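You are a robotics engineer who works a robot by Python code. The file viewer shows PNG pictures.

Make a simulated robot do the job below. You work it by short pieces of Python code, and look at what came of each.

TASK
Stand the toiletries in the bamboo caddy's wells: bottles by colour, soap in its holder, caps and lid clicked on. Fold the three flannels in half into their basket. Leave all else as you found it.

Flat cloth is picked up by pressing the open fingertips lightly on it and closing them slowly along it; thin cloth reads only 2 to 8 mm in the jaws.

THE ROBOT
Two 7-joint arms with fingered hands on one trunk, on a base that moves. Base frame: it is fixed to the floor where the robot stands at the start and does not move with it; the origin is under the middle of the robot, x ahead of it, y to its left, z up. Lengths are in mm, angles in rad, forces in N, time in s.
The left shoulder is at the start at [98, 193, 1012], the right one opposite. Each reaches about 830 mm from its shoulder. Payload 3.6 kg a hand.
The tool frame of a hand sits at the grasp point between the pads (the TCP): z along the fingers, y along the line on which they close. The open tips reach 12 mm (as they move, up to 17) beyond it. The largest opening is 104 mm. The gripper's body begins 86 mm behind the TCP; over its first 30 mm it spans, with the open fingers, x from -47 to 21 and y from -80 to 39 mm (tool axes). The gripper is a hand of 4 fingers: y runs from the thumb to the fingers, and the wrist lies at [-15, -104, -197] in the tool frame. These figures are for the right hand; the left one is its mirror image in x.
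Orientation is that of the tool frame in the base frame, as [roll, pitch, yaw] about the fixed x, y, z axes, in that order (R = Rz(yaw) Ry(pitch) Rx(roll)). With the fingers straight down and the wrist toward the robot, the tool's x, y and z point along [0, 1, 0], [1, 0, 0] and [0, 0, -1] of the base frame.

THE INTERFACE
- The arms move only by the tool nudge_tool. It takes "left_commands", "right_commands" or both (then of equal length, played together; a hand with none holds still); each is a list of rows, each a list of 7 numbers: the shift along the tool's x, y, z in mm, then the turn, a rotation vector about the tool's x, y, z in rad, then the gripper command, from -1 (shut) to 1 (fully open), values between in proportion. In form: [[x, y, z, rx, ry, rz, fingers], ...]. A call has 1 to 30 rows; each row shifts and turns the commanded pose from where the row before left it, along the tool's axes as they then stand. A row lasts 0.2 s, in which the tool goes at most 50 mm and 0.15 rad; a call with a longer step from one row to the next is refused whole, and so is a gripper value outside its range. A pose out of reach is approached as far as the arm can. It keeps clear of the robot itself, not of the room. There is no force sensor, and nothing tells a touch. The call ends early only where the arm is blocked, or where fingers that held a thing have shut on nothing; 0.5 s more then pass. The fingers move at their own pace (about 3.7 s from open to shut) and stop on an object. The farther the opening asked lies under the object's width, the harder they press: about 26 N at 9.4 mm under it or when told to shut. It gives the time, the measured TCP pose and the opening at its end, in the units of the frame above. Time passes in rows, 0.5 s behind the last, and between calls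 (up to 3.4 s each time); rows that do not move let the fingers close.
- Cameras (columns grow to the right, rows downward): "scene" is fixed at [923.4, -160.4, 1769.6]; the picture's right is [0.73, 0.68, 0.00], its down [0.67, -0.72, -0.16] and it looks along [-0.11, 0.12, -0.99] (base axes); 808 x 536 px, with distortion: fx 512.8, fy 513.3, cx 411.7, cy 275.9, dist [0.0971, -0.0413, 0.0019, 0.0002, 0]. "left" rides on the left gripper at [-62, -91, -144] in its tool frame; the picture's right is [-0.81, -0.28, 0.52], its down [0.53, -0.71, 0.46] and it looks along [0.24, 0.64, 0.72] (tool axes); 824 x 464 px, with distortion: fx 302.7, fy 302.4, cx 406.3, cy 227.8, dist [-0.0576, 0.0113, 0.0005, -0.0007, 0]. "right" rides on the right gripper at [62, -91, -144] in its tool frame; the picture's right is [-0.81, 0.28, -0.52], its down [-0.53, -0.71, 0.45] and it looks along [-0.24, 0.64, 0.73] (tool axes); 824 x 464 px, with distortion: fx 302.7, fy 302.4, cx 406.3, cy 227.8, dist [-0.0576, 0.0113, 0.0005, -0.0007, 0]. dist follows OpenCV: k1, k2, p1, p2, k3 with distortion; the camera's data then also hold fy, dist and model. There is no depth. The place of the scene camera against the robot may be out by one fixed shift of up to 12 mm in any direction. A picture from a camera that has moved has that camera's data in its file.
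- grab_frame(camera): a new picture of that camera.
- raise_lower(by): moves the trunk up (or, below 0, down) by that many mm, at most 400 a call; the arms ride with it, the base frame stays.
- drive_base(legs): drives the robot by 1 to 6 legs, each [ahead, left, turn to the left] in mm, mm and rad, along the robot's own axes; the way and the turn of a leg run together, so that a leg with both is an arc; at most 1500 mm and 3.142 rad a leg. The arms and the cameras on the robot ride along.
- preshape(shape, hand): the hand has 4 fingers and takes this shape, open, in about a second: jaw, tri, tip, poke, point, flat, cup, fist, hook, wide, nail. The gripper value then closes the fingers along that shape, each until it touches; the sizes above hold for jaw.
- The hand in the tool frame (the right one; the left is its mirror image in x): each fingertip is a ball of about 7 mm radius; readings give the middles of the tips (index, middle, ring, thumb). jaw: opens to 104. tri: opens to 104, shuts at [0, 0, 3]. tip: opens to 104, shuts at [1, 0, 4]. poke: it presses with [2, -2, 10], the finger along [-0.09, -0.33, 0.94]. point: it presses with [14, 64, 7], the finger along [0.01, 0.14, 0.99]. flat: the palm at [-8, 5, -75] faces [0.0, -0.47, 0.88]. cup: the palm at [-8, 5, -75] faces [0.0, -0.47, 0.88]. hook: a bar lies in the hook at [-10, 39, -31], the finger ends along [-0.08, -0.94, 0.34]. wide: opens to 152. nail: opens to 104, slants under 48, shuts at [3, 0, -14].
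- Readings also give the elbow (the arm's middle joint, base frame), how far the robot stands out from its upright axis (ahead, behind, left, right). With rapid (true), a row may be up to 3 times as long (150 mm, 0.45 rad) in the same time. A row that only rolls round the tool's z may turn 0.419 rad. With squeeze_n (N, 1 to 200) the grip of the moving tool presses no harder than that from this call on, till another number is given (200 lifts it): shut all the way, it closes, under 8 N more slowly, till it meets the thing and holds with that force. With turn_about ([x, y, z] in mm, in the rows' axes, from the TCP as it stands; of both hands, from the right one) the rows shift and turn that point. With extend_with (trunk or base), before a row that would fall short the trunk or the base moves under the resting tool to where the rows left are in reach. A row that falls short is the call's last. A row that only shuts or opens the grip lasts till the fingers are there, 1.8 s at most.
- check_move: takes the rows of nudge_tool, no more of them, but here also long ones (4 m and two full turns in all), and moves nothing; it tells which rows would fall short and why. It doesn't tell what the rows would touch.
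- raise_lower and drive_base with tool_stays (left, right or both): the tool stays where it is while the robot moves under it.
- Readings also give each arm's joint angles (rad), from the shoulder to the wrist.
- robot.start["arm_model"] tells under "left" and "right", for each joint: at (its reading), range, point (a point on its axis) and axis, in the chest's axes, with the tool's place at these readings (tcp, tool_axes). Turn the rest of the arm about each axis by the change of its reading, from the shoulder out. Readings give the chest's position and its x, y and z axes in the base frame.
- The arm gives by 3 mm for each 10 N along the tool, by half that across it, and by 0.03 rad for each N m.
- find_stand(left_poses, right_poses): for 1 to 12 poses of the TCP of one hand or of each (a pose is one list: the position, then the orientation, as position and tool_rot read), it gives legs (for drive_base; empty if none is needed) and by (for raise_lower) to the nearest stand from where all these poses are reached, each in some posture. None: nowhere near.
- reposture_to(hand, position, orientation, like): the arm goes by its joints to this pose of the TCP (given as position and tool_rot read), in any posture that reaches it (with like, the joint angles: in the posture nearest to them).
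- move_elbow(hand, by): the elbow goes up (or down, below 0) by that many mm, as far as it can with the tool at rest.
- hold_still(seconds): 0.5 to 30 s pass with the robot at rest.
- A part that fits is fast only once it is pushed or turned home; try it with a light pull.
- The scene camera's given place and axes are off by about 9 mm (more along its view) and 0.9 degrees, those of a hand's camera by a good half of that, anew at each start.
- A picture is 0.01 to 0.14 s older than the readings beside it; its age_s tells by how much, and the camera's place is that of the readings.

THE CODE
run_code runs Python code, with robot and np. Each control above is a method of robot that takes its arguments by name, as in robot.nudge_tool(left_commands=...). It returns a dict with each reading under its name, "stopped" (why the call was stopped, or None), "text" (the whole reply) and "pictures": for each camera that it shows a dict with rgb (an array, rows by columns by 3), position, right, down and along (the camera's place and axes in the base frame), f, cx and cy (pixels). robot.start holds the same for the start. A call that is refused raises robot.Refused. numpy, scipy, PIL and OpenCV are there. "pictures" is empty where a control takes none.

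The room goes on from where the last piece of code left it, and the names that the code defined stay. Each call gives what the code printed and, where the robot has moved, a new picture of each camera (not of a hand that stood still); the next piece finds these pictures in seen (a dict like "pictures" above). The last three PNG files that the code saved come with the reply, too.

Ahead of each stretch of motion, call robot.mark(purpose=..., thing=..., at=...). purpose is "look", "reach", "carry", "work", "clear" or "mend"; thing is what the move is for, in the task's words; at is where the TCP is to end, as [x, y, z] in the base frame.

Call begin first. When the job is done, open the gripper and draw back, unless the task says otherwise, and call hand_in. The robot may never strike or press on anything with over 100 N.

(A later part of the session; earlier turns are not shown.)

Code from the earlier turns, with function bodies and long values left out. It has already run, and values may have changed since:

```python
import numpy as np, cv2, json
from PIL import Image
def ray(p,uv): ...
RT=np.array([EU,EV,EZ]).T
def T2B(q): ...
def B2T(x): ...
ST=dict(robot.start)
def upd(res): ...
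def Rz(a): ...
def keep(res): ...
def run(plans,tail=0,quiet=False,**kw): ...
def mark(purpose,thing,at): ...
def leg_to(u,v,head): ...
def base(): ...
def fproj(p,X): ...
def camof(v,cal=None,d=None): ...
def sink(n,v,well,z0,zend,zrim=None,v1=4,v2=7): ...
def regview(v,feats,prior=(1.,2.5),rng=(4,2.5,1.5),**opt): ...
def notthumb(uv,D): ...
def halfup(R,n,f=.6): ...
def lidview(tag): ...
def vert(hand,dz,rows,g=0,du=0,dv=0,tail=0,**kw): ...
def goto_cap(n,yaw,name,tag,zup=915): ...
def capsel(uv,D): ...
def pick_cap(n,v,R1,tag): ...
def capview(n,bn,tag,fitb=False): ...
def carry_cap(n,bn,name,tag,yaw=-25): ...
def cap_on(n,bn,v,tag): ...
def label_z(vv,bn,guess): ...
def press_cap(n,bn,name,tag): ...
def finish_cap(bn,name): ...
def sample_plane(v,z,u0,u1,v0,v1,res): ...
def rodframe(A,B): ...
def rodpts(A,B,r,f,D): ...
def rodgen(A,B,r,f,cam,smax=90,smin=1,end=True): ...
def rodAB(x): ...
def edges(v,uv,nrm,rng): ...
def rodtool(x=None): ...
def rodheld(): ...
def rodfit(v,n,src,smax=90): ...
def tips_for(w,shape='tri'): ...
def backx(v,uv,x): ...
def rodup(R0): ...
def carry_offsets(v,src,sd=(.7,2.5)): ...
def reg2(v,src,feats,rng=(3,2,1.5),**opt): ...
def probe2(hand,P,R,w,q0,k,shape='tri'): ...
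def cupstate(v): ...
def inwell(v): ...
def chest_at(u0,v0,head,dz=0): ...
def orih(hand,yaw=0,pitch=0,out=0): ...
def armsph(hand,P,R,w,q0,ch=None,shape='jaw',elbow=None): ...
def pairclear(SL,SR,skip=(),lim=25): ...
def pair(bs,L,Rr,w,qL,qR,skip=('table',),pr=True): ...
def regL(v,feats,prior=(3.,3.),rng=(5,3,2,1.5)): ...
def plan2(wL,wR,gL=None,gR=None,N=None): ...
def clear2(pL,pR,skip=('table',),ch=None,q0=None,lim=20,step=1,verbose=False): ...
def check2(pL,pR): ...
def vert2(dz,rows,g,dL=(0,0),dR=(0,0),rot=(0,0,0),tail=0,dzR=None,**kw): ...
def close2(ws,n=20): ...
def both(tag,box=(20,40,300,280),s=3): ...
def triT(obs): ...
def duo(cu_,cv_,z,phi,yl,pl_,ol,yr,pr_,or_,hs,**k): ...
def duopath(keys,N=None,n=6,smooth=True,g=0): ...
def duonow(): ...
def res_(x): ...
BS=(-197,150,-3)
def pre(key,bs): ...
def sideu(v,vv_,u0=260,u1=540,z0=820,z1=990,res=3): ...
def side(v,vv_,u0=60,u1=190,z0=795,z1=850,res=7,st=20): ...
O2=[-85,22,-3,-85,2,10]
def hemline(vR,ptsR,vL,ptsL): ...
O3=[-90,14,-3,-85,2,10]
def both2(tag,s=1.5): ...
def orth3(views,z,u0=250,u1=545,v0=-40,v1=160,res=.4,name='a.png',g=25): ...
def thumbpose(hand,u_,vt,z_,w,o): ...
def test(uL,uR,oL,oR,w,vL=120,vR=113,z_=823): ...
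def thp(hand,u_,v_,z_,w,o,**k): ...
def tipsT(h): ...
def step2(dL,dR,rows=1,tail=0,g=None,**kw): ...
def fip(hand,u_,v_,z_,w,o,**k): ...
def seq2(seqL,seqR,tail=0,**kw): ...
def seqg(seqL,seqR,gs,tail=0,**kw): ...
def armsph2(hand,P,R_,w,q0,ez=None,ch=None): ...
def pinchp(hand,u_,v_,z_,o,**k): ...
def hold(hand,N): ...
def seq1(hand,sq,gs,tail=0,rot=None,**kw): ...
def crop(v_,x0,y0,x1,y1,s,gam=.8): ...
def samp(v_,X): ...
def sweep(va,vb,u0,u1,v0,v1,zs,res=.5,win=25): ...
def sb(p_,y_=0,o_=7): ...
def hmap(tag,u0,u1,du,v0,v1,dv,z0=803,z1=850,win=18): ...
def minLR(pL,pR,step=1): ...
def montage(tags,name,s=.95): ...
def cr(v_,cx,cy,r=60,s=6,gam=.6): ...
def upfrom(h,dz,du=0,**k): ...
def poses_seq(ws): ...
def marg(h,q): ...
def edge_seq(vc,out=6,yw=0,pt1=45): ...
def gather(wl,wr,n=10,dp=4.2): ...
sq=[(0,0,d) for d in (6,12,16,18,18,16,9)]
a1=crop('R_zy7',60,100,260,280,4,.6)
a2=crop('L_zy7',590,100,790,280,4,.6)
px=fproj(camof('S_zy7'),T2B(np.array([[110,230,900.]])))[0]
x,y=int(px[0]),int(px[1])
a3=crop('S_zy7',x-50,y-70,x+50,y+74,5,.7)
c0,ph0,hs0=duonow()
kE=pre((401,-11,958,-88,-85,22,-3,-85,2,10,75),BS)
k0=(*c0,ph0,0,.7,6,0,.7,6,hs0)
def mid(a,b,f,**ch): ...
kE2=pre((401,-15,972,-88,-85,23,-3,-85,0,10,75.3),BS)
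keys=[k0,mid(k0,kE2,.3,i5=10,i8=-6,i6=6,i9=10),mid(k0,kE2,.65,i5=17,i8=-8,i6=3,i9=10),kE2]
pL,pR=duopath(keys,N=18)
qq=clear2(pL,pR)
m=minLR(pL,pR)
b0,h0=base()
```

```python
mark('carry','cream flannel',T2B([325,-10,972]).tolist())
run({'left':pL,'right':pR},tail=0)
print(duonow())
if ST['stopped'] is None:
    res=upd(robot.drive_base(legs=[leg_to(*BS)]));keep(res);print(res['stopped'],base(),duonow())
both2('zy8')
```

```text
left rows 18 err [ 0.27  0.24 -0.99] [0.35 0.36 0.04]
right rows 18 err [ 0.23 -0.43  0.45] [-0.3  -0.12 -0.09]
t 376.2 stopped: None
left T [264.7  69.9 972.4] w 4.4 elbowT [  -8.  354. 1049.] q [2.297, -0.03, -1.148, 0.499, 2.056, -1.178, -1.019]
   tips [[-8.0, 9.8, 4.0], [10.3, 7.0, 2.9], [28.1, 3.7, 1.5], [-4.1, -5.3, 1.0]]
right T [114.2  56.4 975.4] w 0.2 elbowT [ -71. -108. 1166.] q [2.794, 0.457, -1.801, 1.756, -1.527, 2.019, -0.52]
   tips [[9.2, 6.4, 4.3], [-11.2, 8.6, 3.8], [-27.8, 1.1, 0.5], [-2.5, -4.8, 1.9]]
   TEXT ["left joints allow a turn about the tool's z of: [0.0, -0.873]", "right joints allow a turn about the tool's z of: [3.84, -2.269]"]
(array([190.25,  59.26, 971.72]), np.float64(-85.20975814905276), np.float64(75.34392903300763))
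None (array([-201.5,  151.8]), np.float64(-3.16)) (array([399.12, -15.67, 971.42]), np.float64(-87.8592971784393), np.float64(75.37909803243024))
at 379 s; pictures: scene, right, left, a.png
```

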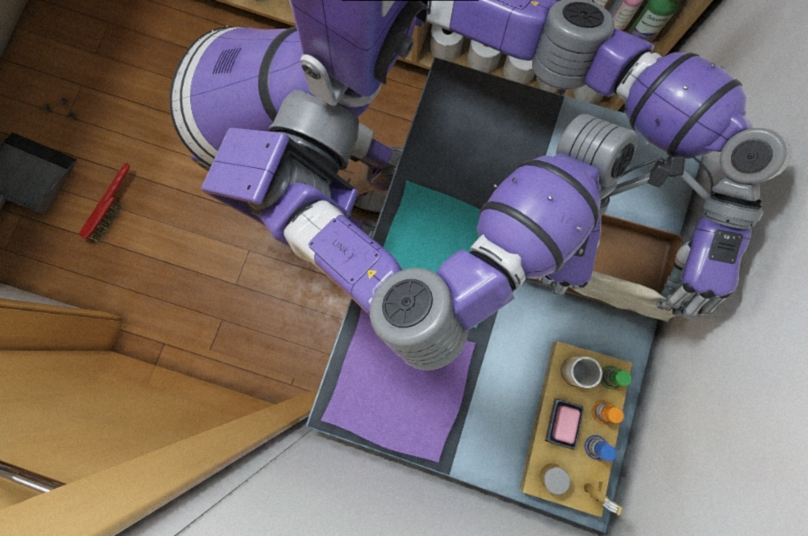

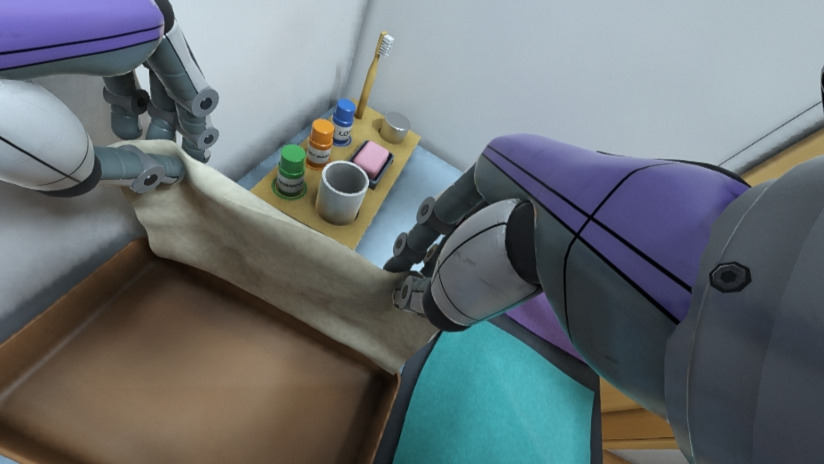

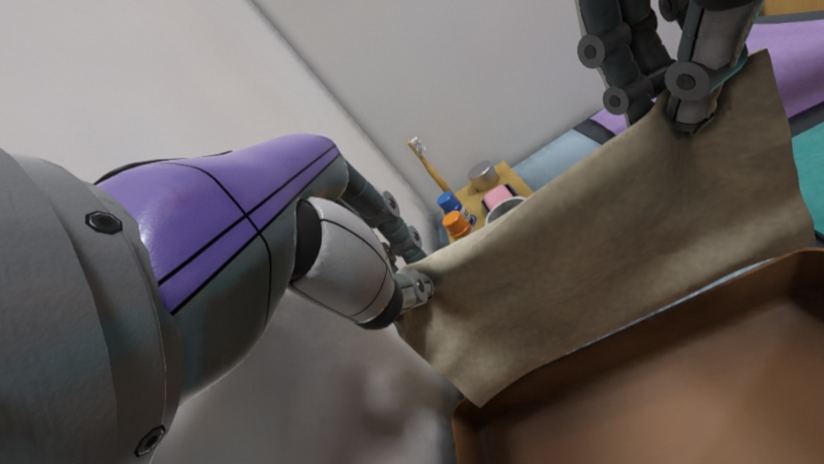

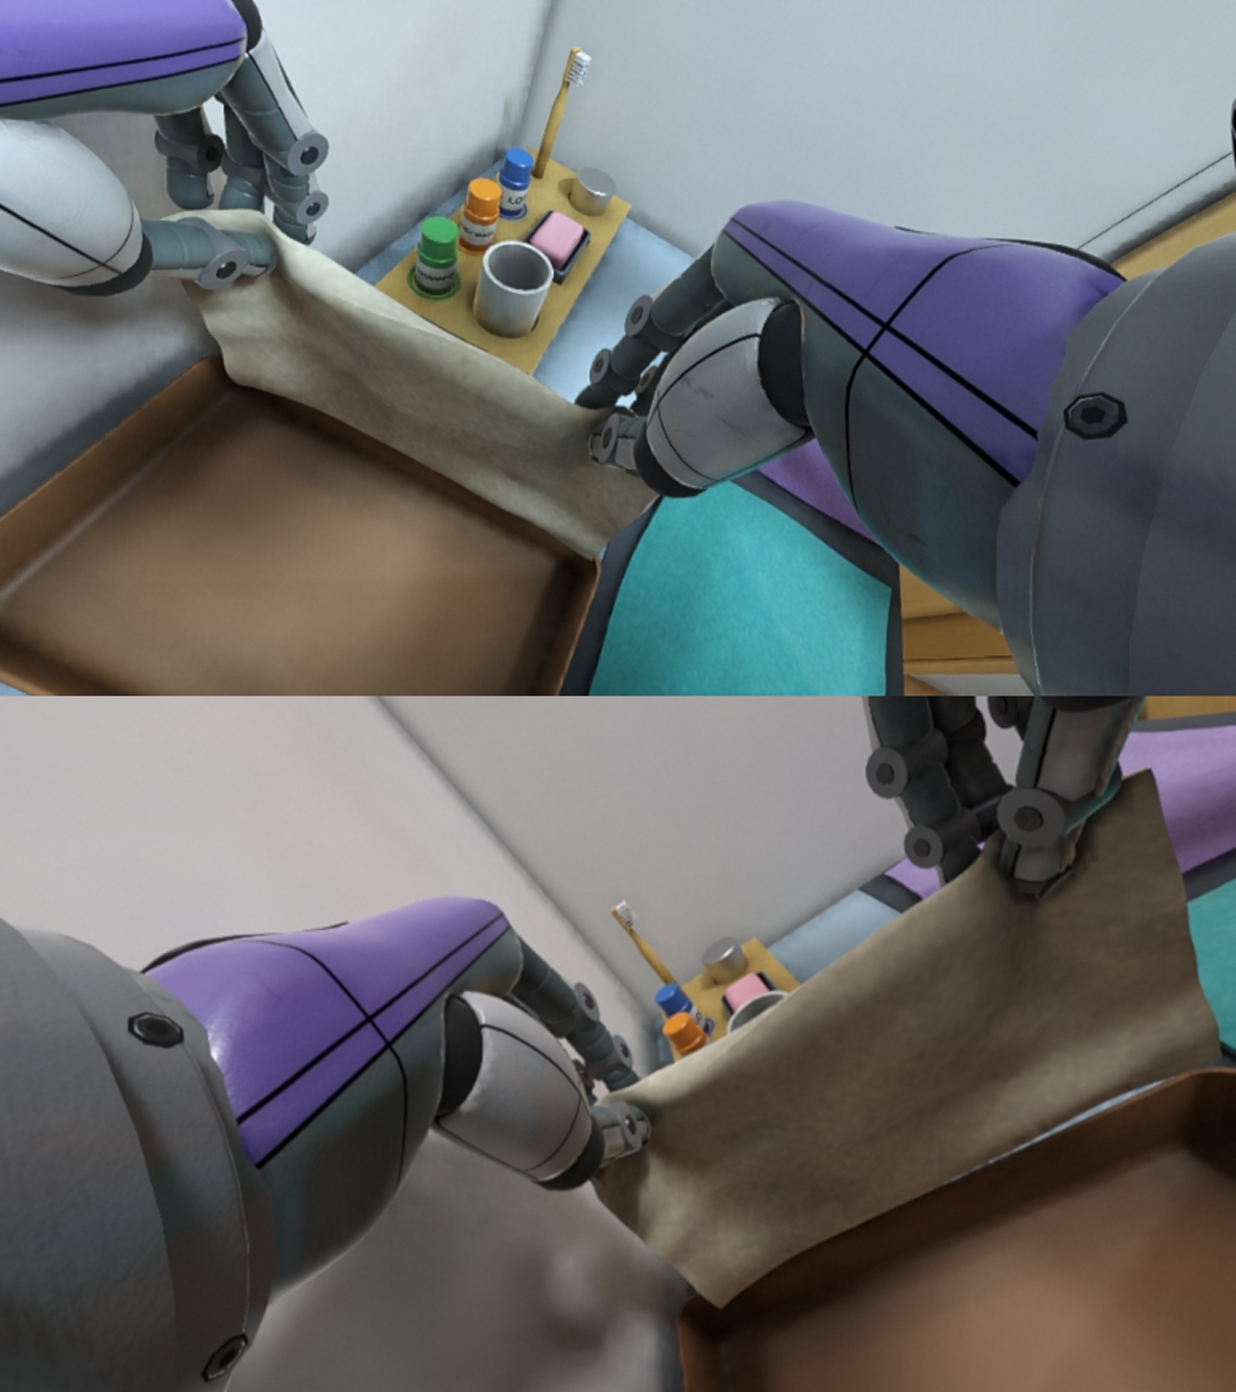

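```python
print(triT([('R_zy8',(157,256)),('L_zy8',(481,407))]));print(triT([('R_zy8',(397,373)),('L_zy8',(815,245))]))
def vsweep(tag,u0,u1,z0,z1,vs,res=.7,win=14):
    uu,zz=np.meshgrid(np.arange(u1,u0,-res),np.arange(z1,z0,-res),indexing='ij');sc=[]
    for v_ in vs:
        X=T2B(np.stack([uu,np.full_like(uu,v_),zz],-1).reshape(-1,3)).reshape(*uu.shape,3)
        a_,b_=[np.log(np.nan_to_num(samp(x,X),nan=100).clip(1)) for x in('R_'+tag,'L_'+tag)]
        a_,b_=[np.clip(cv2.GaussianBlur(x,(0,0),1.2)-cv2.GaussianBlur(x,(0,0),5.),-.02,.02) for x in(a_,b_)]
        f=lambda x:cv2.GaussianBlur(x,(0,0),win/2.5)
        sc.append(f(a_*b_)/np.sqrt(f(a_*a_)*f(b_*b_)+1e-12))
    sc=np.array(sc);return uu,zz,np.array(vs)[sc.argmax(0)],sc.max(0)
def vmap(tag,z0,z1,vs,dz=10):
    uu,zz,vv,cc=vsweep(tag,280,520,z0-10,z1+10,vs,win=22)
    us=range(500,290,-25);print('    ',' '.join('%6d'%x for x in us))
    for z_ in range(z1,z0-1,-dz):
        j=np.abs(zz[0]-z_).argmin();print('%4d'%z_,' '.join('%4d/%d'%(vv[i,j],cc[i,j]*10) for i in [np.abs(uu[:,0]-x).argmin() for x in us]))
vmap('zy8',850,970,np.arange(-45,25,1.))
px=fproj(camof('S_zy8'),T2B(np.array([[420,-10,900.]])))[0];x,y=int(px[0]),int(px[1])
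Image.fromarray(crop('S_zy8',x-90,y-60,x+90,y+60,7,.7)).save('a.png')
```

```text
(array([493.9,  13.1, 866.4]), [array([0.6, 1. ]), array([-1.3, -0.3])])
(array([280.9,  -4. , 858.6]), [array([-0.2, -0.5]), array([1.4, 0.1])])
        500    475    450    425    400    375    350    325    300
 970   -2/4    0/4  -13/5    1/8    1/8    1/9    0/7  -33/3  -45/3
 960   -4/4   17/5   18/2   -1/5    0/8    1/8    0/6    0/3  -38/2
 950    1/1   12/6  -11/3  -33/4    0/6    2/6    0/6   -3/3   21/5
 940   20/3   -6/7   -8/4   -3/5    0/4   24/5   -1/5   -7/5   18/4
 930   18/3   -2/7   -8/4   -3/3    0/3  -45/2   -2/4   -6/6   16/3
 920  -13/4   -3/7  -26/5   19/3    0/2   15/2   13/5   -5/5    1/4
 910    5/6   -3/5   -7/3    8/2  -41/4   -2/3   -3/5   -4/6   -1/4
 900   -6/6    2/6   -8/4    8/2  -44/4   -4/4   -4/7    5/8   -1/3
 890  -11/5    2/6   24/5   -5/4   13/4   -4/5    5/7    4/8    3/4
 880   13/4    5/5    2/4   -2/5   -1/5    0/4   10/4  -10/5  -19/4
 870   24/5    5/5    1/6    0/6   -1/8   -2/3    8/3  -13/4   -1/4
 860   24/4    4/6    1/7    0/6   -1/7   -2/7   -1/5   -3/5   -1/5
 850  -44/4    4/5    1/3   20/5   18/4   18/6   -3/3   -4/6   -1/6
at 379 s; pictures: a.png
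```

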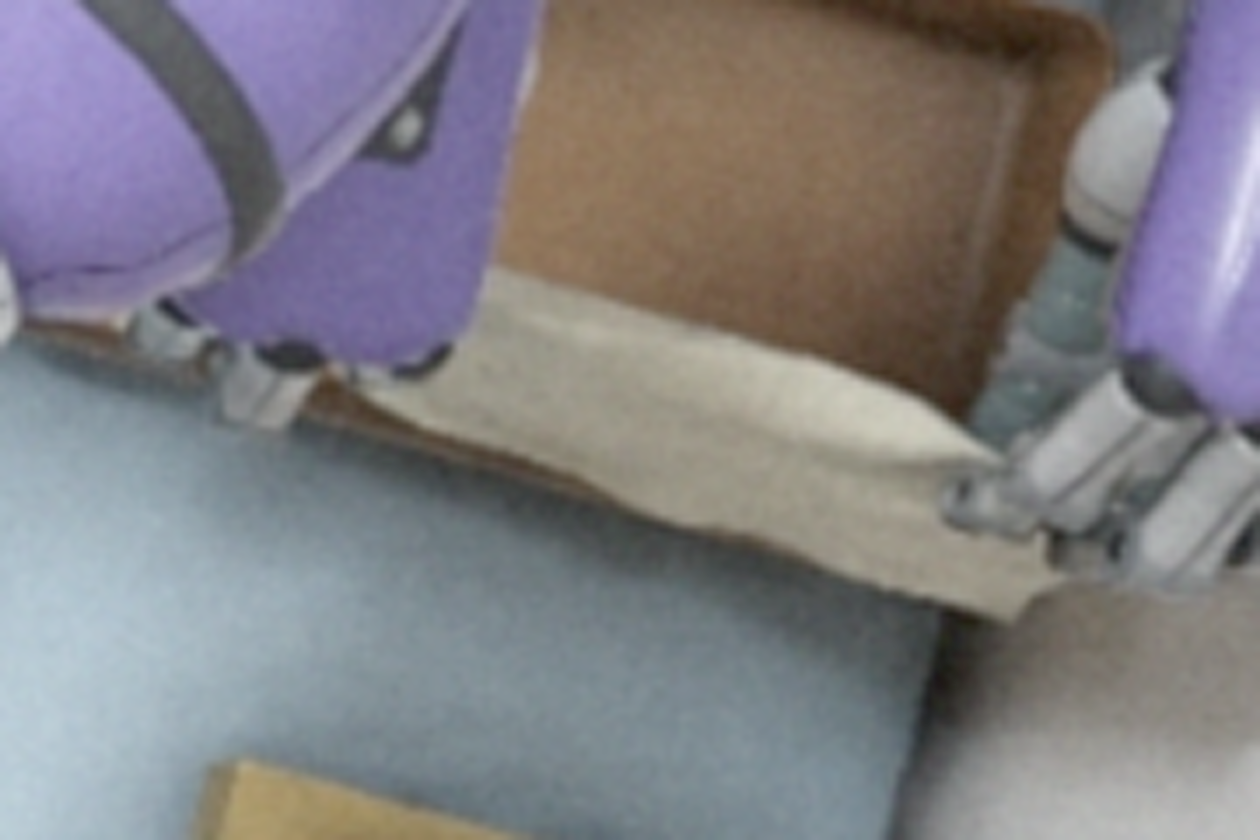

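```python
c0,ph0,hs0=duonow();Oa=[-85,23,-3,-85,0,10];print(O2,O3)
def lk(u_,v_,z_,f,hs=75.3,Ob=None,ph=-87.9):
    Ob=Ob or [-92,14,-3,-85,2,10]
    return (u_,v_,z_,ph,*(np.array(Oa)*(1-f)+np.array(Ob)*f),hs)
k0=(*c0,ph0,*Oa,hs0)
for Ob in ([-90,14,-3,-85,2,10],[-94,14,0,-85,2,10],[-96,13,-3,-87,1,10]):
    keys=[k0,lk(405,-12,940,0,Ob=Ob),lk(405,-9,919,0,Ob=Ob),lk(404.5,10,916,.2,Ob=Ob),lk(404,35,908,.45,Ob=Ob),lk(403,55,889,.7,Ob=Ob),lk(402.5,70,865,.9,Ob=Ob),lk(402,80,843,1,Ob=Ob),lk(402,86,828,1,Ob=Ob),lk(402,104,850,1,Ob=Ob)]
    pL,pR=duopath(keys,N=22);qq=clear2(pL,pR,lim=25)
```

```text
[-85, 22, -3, -85, 2, 10] [-90, 14, -3, -85, 2, 10]
largest step 13.7 0.025
rows 22 clear {'LR': (8.5, 22), 'Lback': (8.5, 17), 'LbF': (9.5, 20), 'RbN': (17.4, 18), 'LbL': (4.6, 20), 'RbL': (5.6, 22), 'Lmop': (15.3, 22)} ikerr [0. 0.] 
  qL [ 2.11  0.24 -1.2   0.72  2.02 -1.26 -1.18] [218. 371. 989.] qR [ 2.56  0.08 -1.88  1.6  -1.56  1.92 -0.24] [ 185.  -58. 1109.]
largest step 13.7 0.032
rows 22 clear {'LR': (-29.7, 19), 'Lback': (-11.0, 20), 'LbF': (9.9, 20), 'RbN': (17.4, 18), 'LbL': (4.7, 20), 'RbL': (5.6, 22)} ikerr [1.8 0. ] 
  qL [ 2.17  0.07 -1.17  0.34  2.05 -1.44 -1.37] [ 220.  317. 1008.] qR [ 2.56  0.08 -1.88  1.6  -1.56  1.92 -0.24] [ 185.  -58. 1109.]
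largest step 13.7 0.036
rows 22 clear {'LR': (-13.9, 17), 'Lback': (-7.0, 17), 'RbN': (16.5, 18), 'LbF': (10.5, 20), 'LbL': (5.1, 20), 'RbL': (5.7, 22)} ikerr [0. 0.] 
  qL [ 2.15  0.11 -1.19  0.45  2.04 -1.41 -1.37] [ 220.  331. 1003.] qR [ 2.56  0.08 -1.87  1.59 -1.55  1.92 -0.22] [ 185.  -59. 1108.]
at 379 s; pictures: none, as the robot has not moved
```

```python
Ob=[-90,14,-3,-85,2,10]
keys=[k0,lk(404,-12,940,0,Ob=Ob),lk(404,-9,919,0,Ob=Ob),lk(404,10,916,.2,Ob=Ob),lk(403.5,35,908,.45,Ob=Ob),lk(403,55,889,.7,Ob=Ob)]
pL,pR=duopath(keys,N=14);m=minLR(pL,pR);print(m);assert m>5
mark('carry','cream flannel',T2B([327,87,831]).tolist())
run({'left':pL,'right':pR},tail=0)
print(duonow())
both2('zy9')
orth3(['L_zy9','R_zy9','S_zy9'],809,250,545,-40,160,.4,'b.png')
```

```text
largest step 12.1 0.023
20.6
left rows 14 err [-0.05  0.49  0.53] [-0.24  0.13  0.02]
right rows 14 err [-0.65  0.14  0.13] [-0.02  0.09  0.09]
t 383.1 stopped: None
left T [478.   62.5 891.4] w 4.4 elbowT [ 221.  338. 1005.] q [2.155, 0.133, -1.147, 0.651, 1.99, -1.241, -1.108]
   tips [[-8.0, 9.8, 4.0], [10.3, 7.0, 2.9], [28.1, 3.7, 1.5], [-4.1, -5.3, 1.0]]
right T [326.3  55.9 892. ] w 0.2 elbowT [ 166. -104. 1142.] q [2.677, 0.229, -1.899, 1.707, -1.52, 1.899, -0.316]
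   tips [[9.2, 6.4, 4.3], [-11.2, 8.6, 3.8], [-27.8, 1.1, 0.5], [-2.5, -4.8, 1.9]]
   TEXT ["left joints allow a turn about the tool's z of: [0.0, -0.698]", "right joints allow a turn about the tool's z of: [3.665, -2.443]"]
(array([402.65,  55.31, 889.34]), np.float64(-87.78021245366405), np.float64(75.60024621798921))
at 383 s; pictures: scene, right, left, a.png, b.png
```

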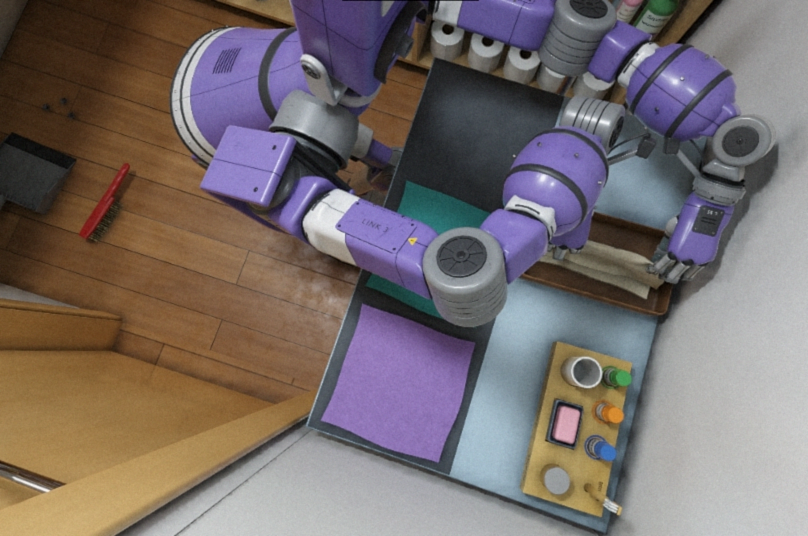

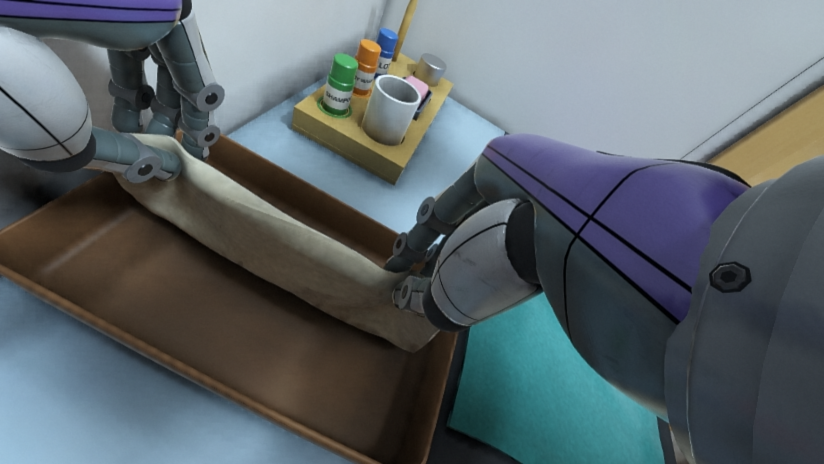

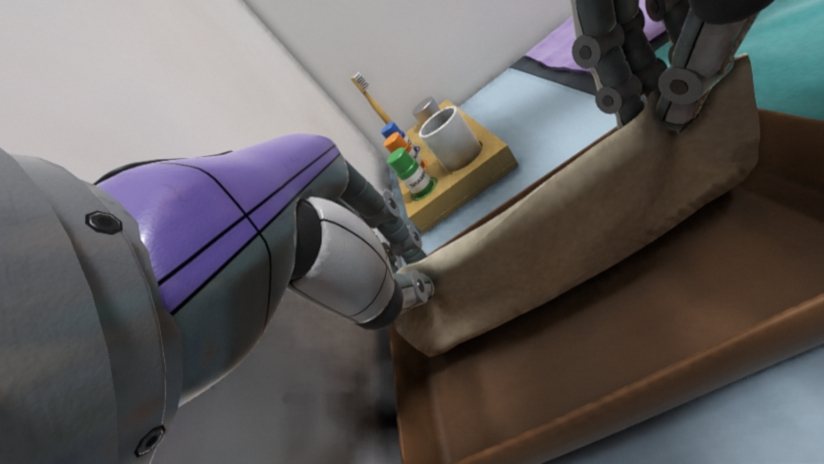

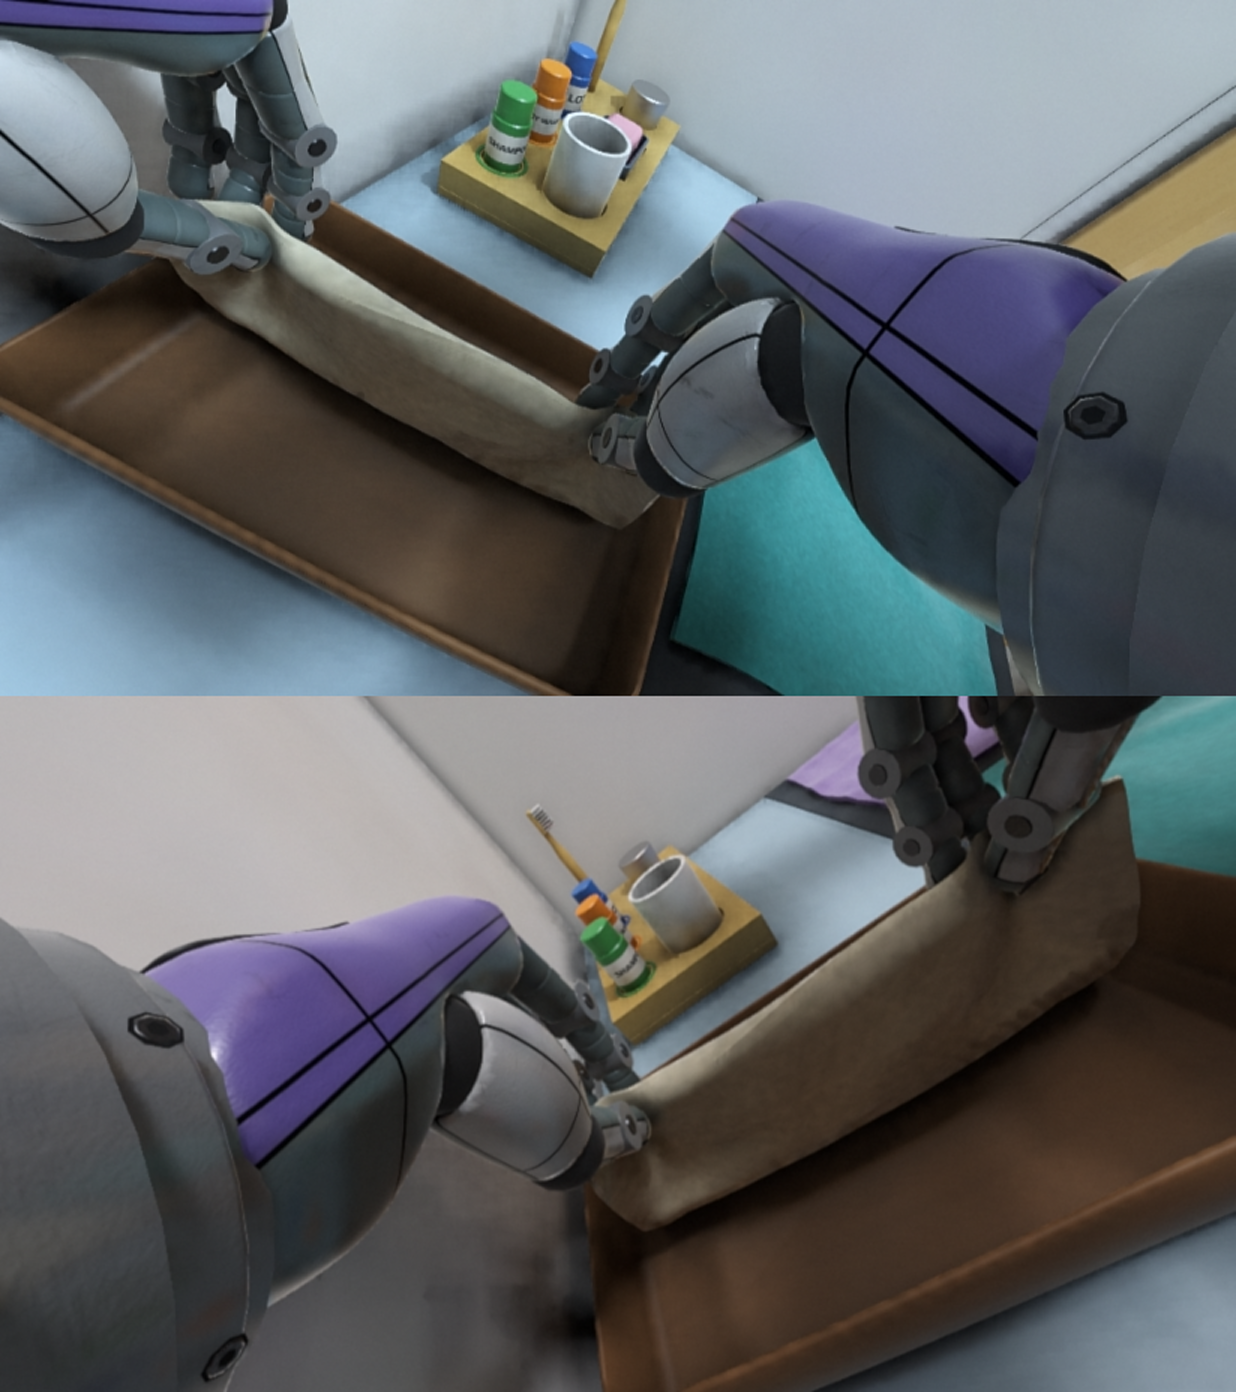

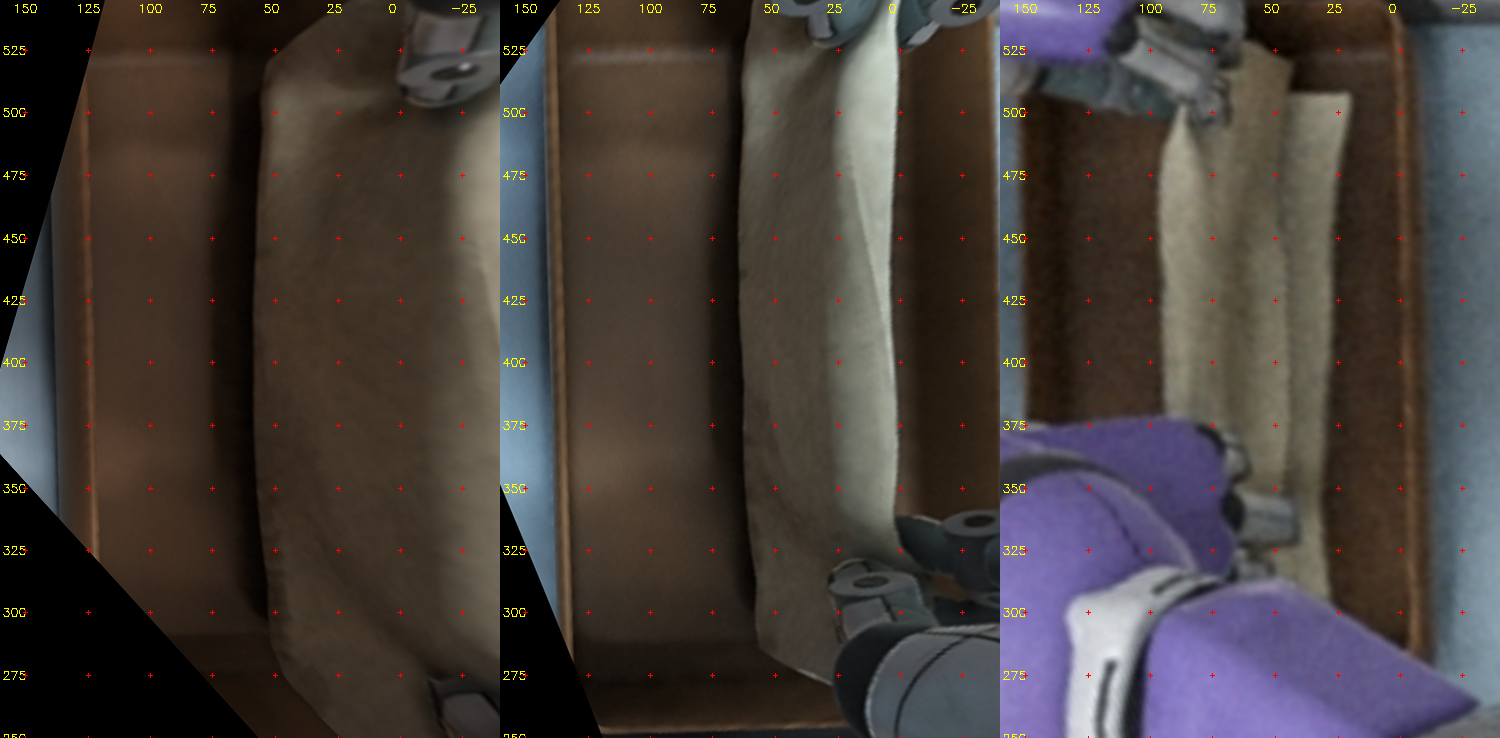

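```python
cam=camof('S_zy9');print(B2T(cam['position']))
px=fproj(camof('S_zy8'),T2B(np.array([[420,-10,900.]])))[0];x,y=int(px[0]),int(px[1]);print(x,y)
def onv(view,pxl,v_):
    cam=camof(view);o=B2T(cam['position']);d=ray(cam,np.array(pxl,float))@RT;t=(v_-o[1])/d[1];return (o+t*d).round(1)
def onz(view,pxl,z_):
    cam=camof(view);o=B2T(cam['position']);d=ray(cam,np.array(pxl,float))@RT;t=(z_-o[2])/d[2];return (o+t*d).round(1)
for nm,q in (('corner',(1015,620)),('mid',(680,525)),('near',(430,430))):
    pp=(x-90+q[0]/7-.5,y-60+q[1]/7-.5);print(nm,[onz('S_zy8',pp,z_).tolist() for z_ in (885,895,905,915)])
Image.fromarray(crop('S_zy9',560,220,700,325,9,.7)).save('a.png')
```

```text
[ 133.18 -208.61 1752.8 ]
613 293
corner [[518.9, -23.6, 885.0], [514.5, -25.7, 895.0], [510.1, -27.8, 905.0], [505.6, -30.0, 915.0]]
mid [[440.3, -26.2, 885.0], [436.7, -28.3, 895.0], [433.2, -30.4, 905.0], [429.6, -32.5, 915.0]]
near [[378.8, -22.5, 885.0], [376.0, -24.6, 895.0], [373.1, -26.8, 905.0], [370.3, -28.9, 915.0]]
at 383 s; pictures: a.png
```

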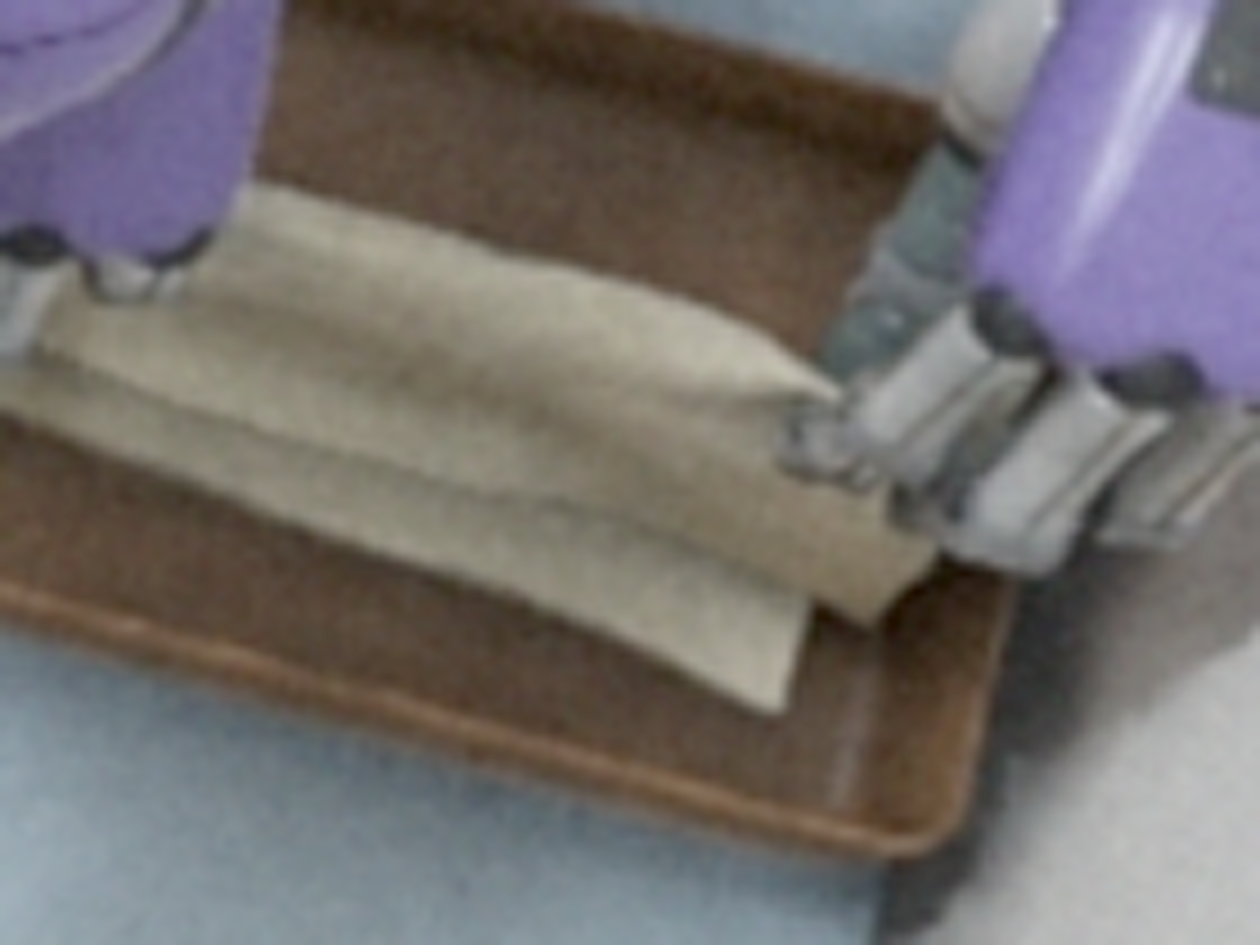

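```python
c0,ph0,hs0=duonow()
kk=list(lk(0,0,0,.7,Ob=Ob));kk[:4]=[*c0,ph0];kk[10]=hs0
keys=[kk,lk(402.5,35,892,.55,Ob=Ob),lk(402.5,11,893,.35,Ob=Ob)]
pL,pR=duopath(keys,N=7);m=minLR(pL,pR);print(m);assert m>5
mark('work','cream flannel',pR[0][-1].tolist())
run({'left':pL,'right':pR},tail=0,quiet=True)
print(duonow(),ST['stopped'])
both2('zx1')
orth3(['L_zx1','R_zx1','S_zx1'],809,250,545,-40,160,.4,'b.png')
Image.fromarray(crop('S_zx1',550,230,690,335,9,.7)).save('c.png')
```

```text
largest step 7.5 0.011
22.2
(array([402.07,  10.89, 893.22]), np.float64(-88.19229813702675), np.float64(75.2964930015625)) None
at 385 s; pictures: scene, right, left, a.png, b.png, c.png
```

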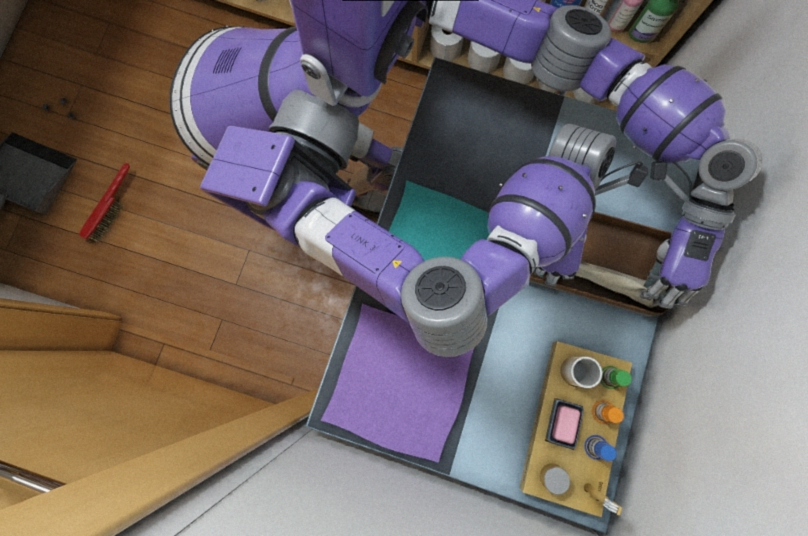

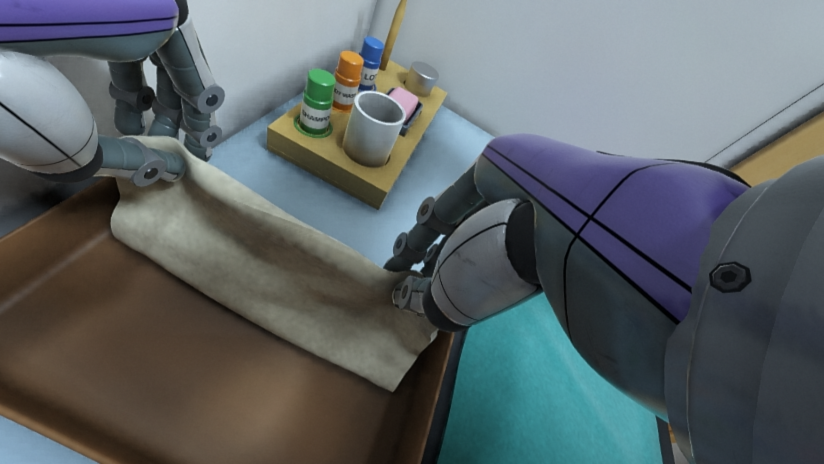

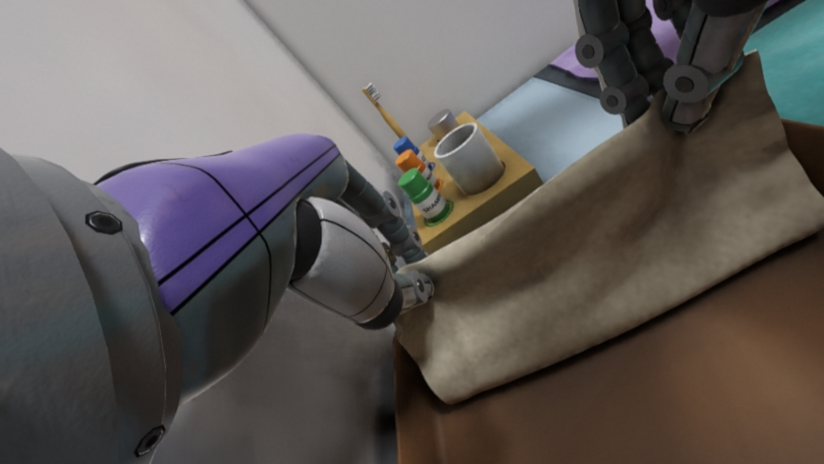

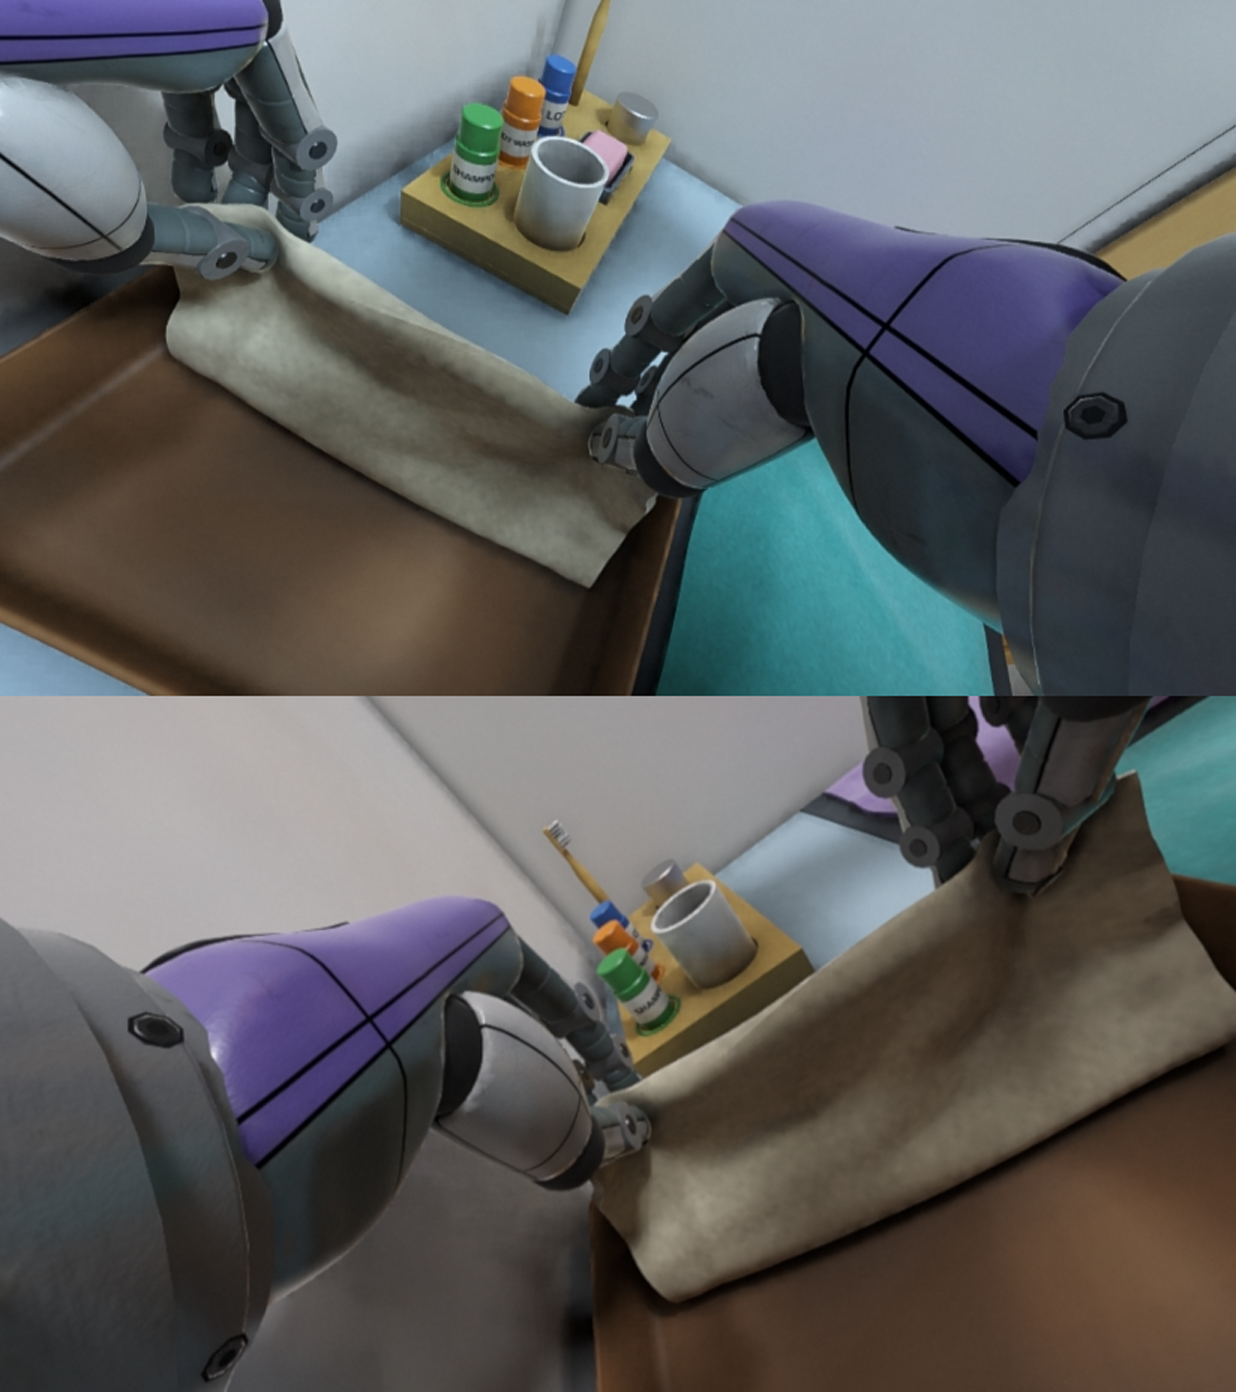

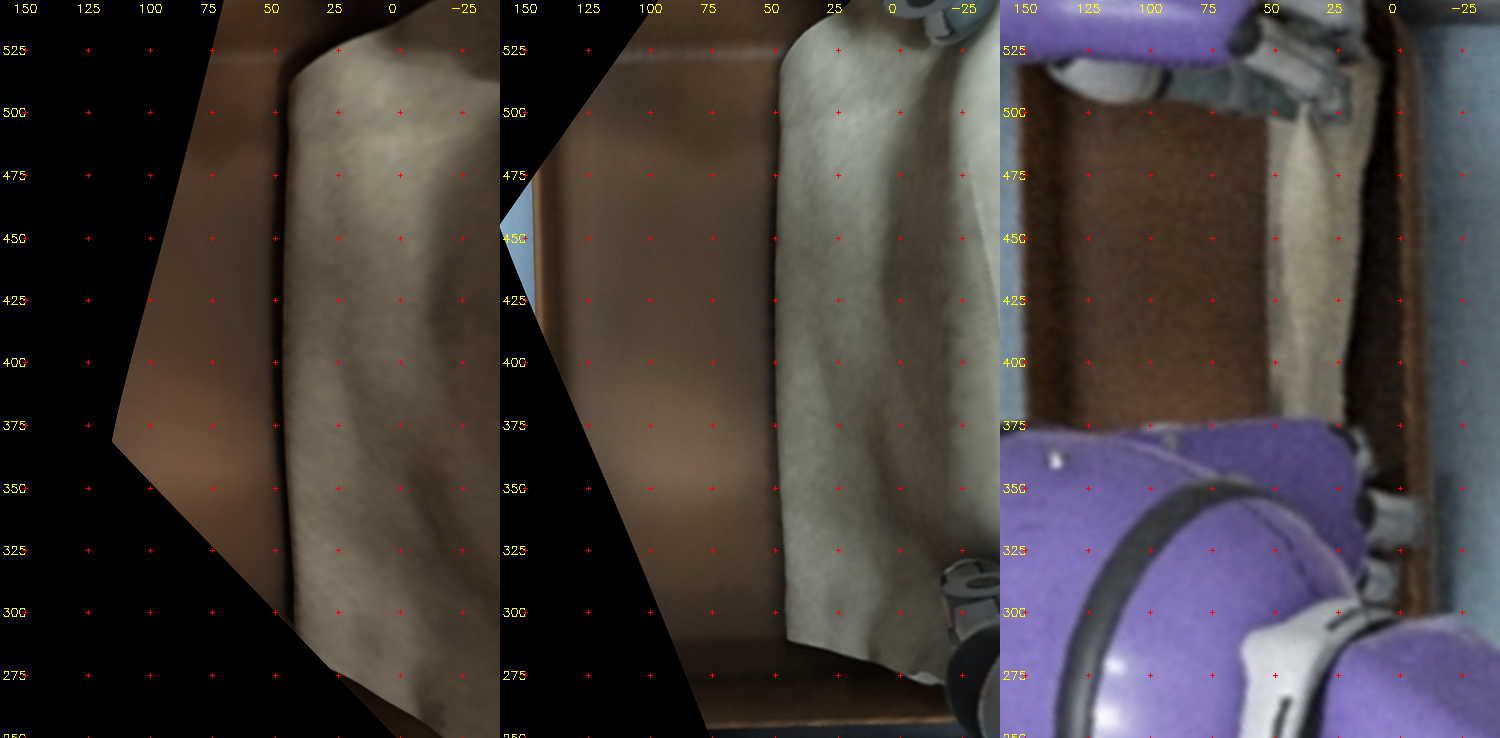

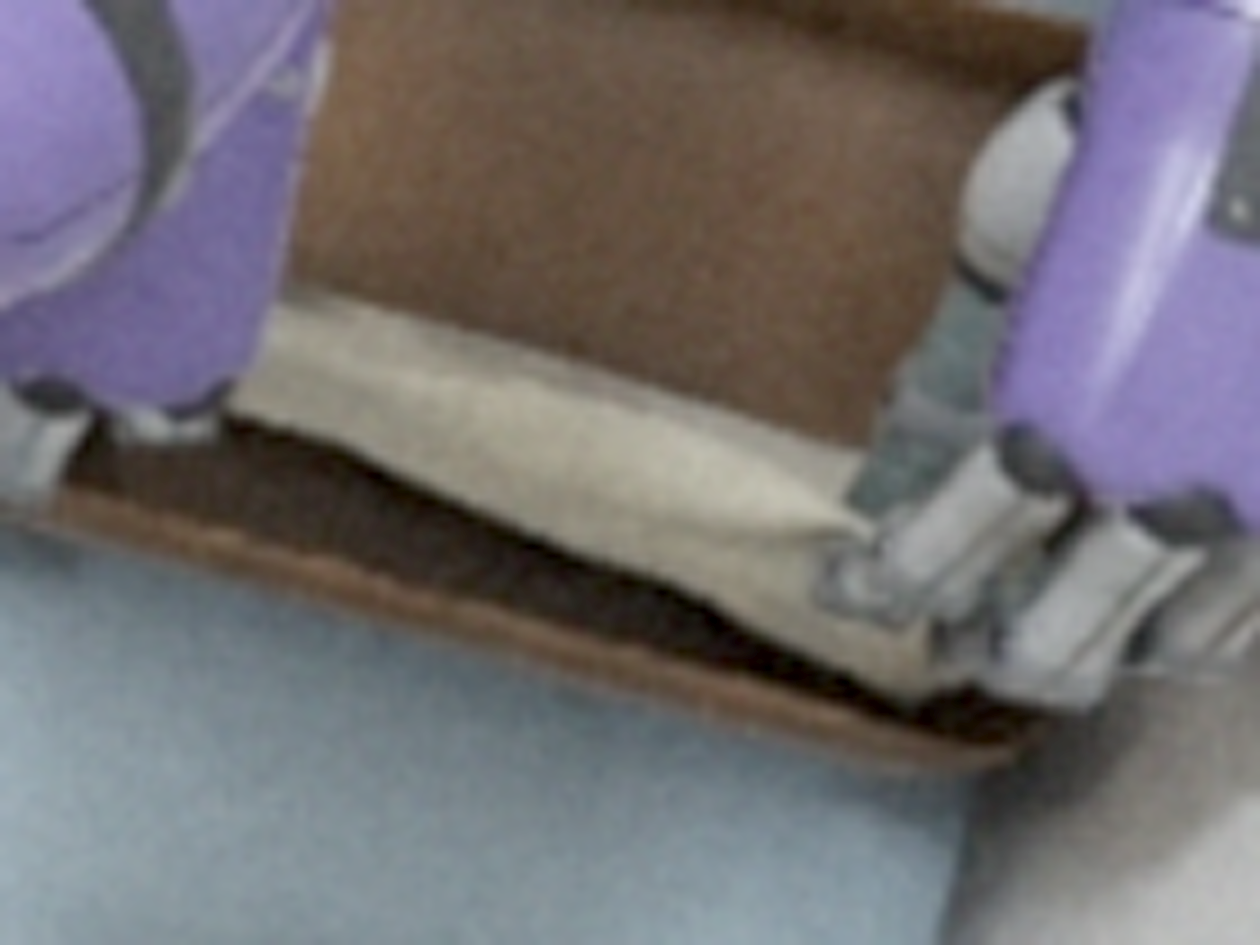

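```python
c0,ph0,hs0=duonow()
kk=list(lk(0,0,0,.35,Ob=Ob));kk[:4]=[*c0,ph0];kk[10]=hs0
keys=[kk,lk(402,-7,891,.25,Ob=Ob)]
pL,pR=duopath(keys,N=4);m=minLR(pL,pR);print(m);assert m>5
mark('work','cream flannel',pR[0][-1].tolist())
run({'left':pL,'right':pR},tail=0,quiet=True)
print(duonow(),ST['stopped'])
both2('zx2')
orth3(['L_zx2','R_zx2','S_zx2'],809,250,545,-40,160,.4,'b.png')
Image.fromarray(crop('S_zx2',550,230,690,335,9,.7)).save('c.png')
```

```text
largest step 5.4 0.009
31.3
(array([402.27,  -7.01, 890.6 ]), np.float64(-87.83533407932731), np.float64(75.11191356132018)) None
at 386 s; pictures: scene, right, left, a.png, b.png, c.png
```

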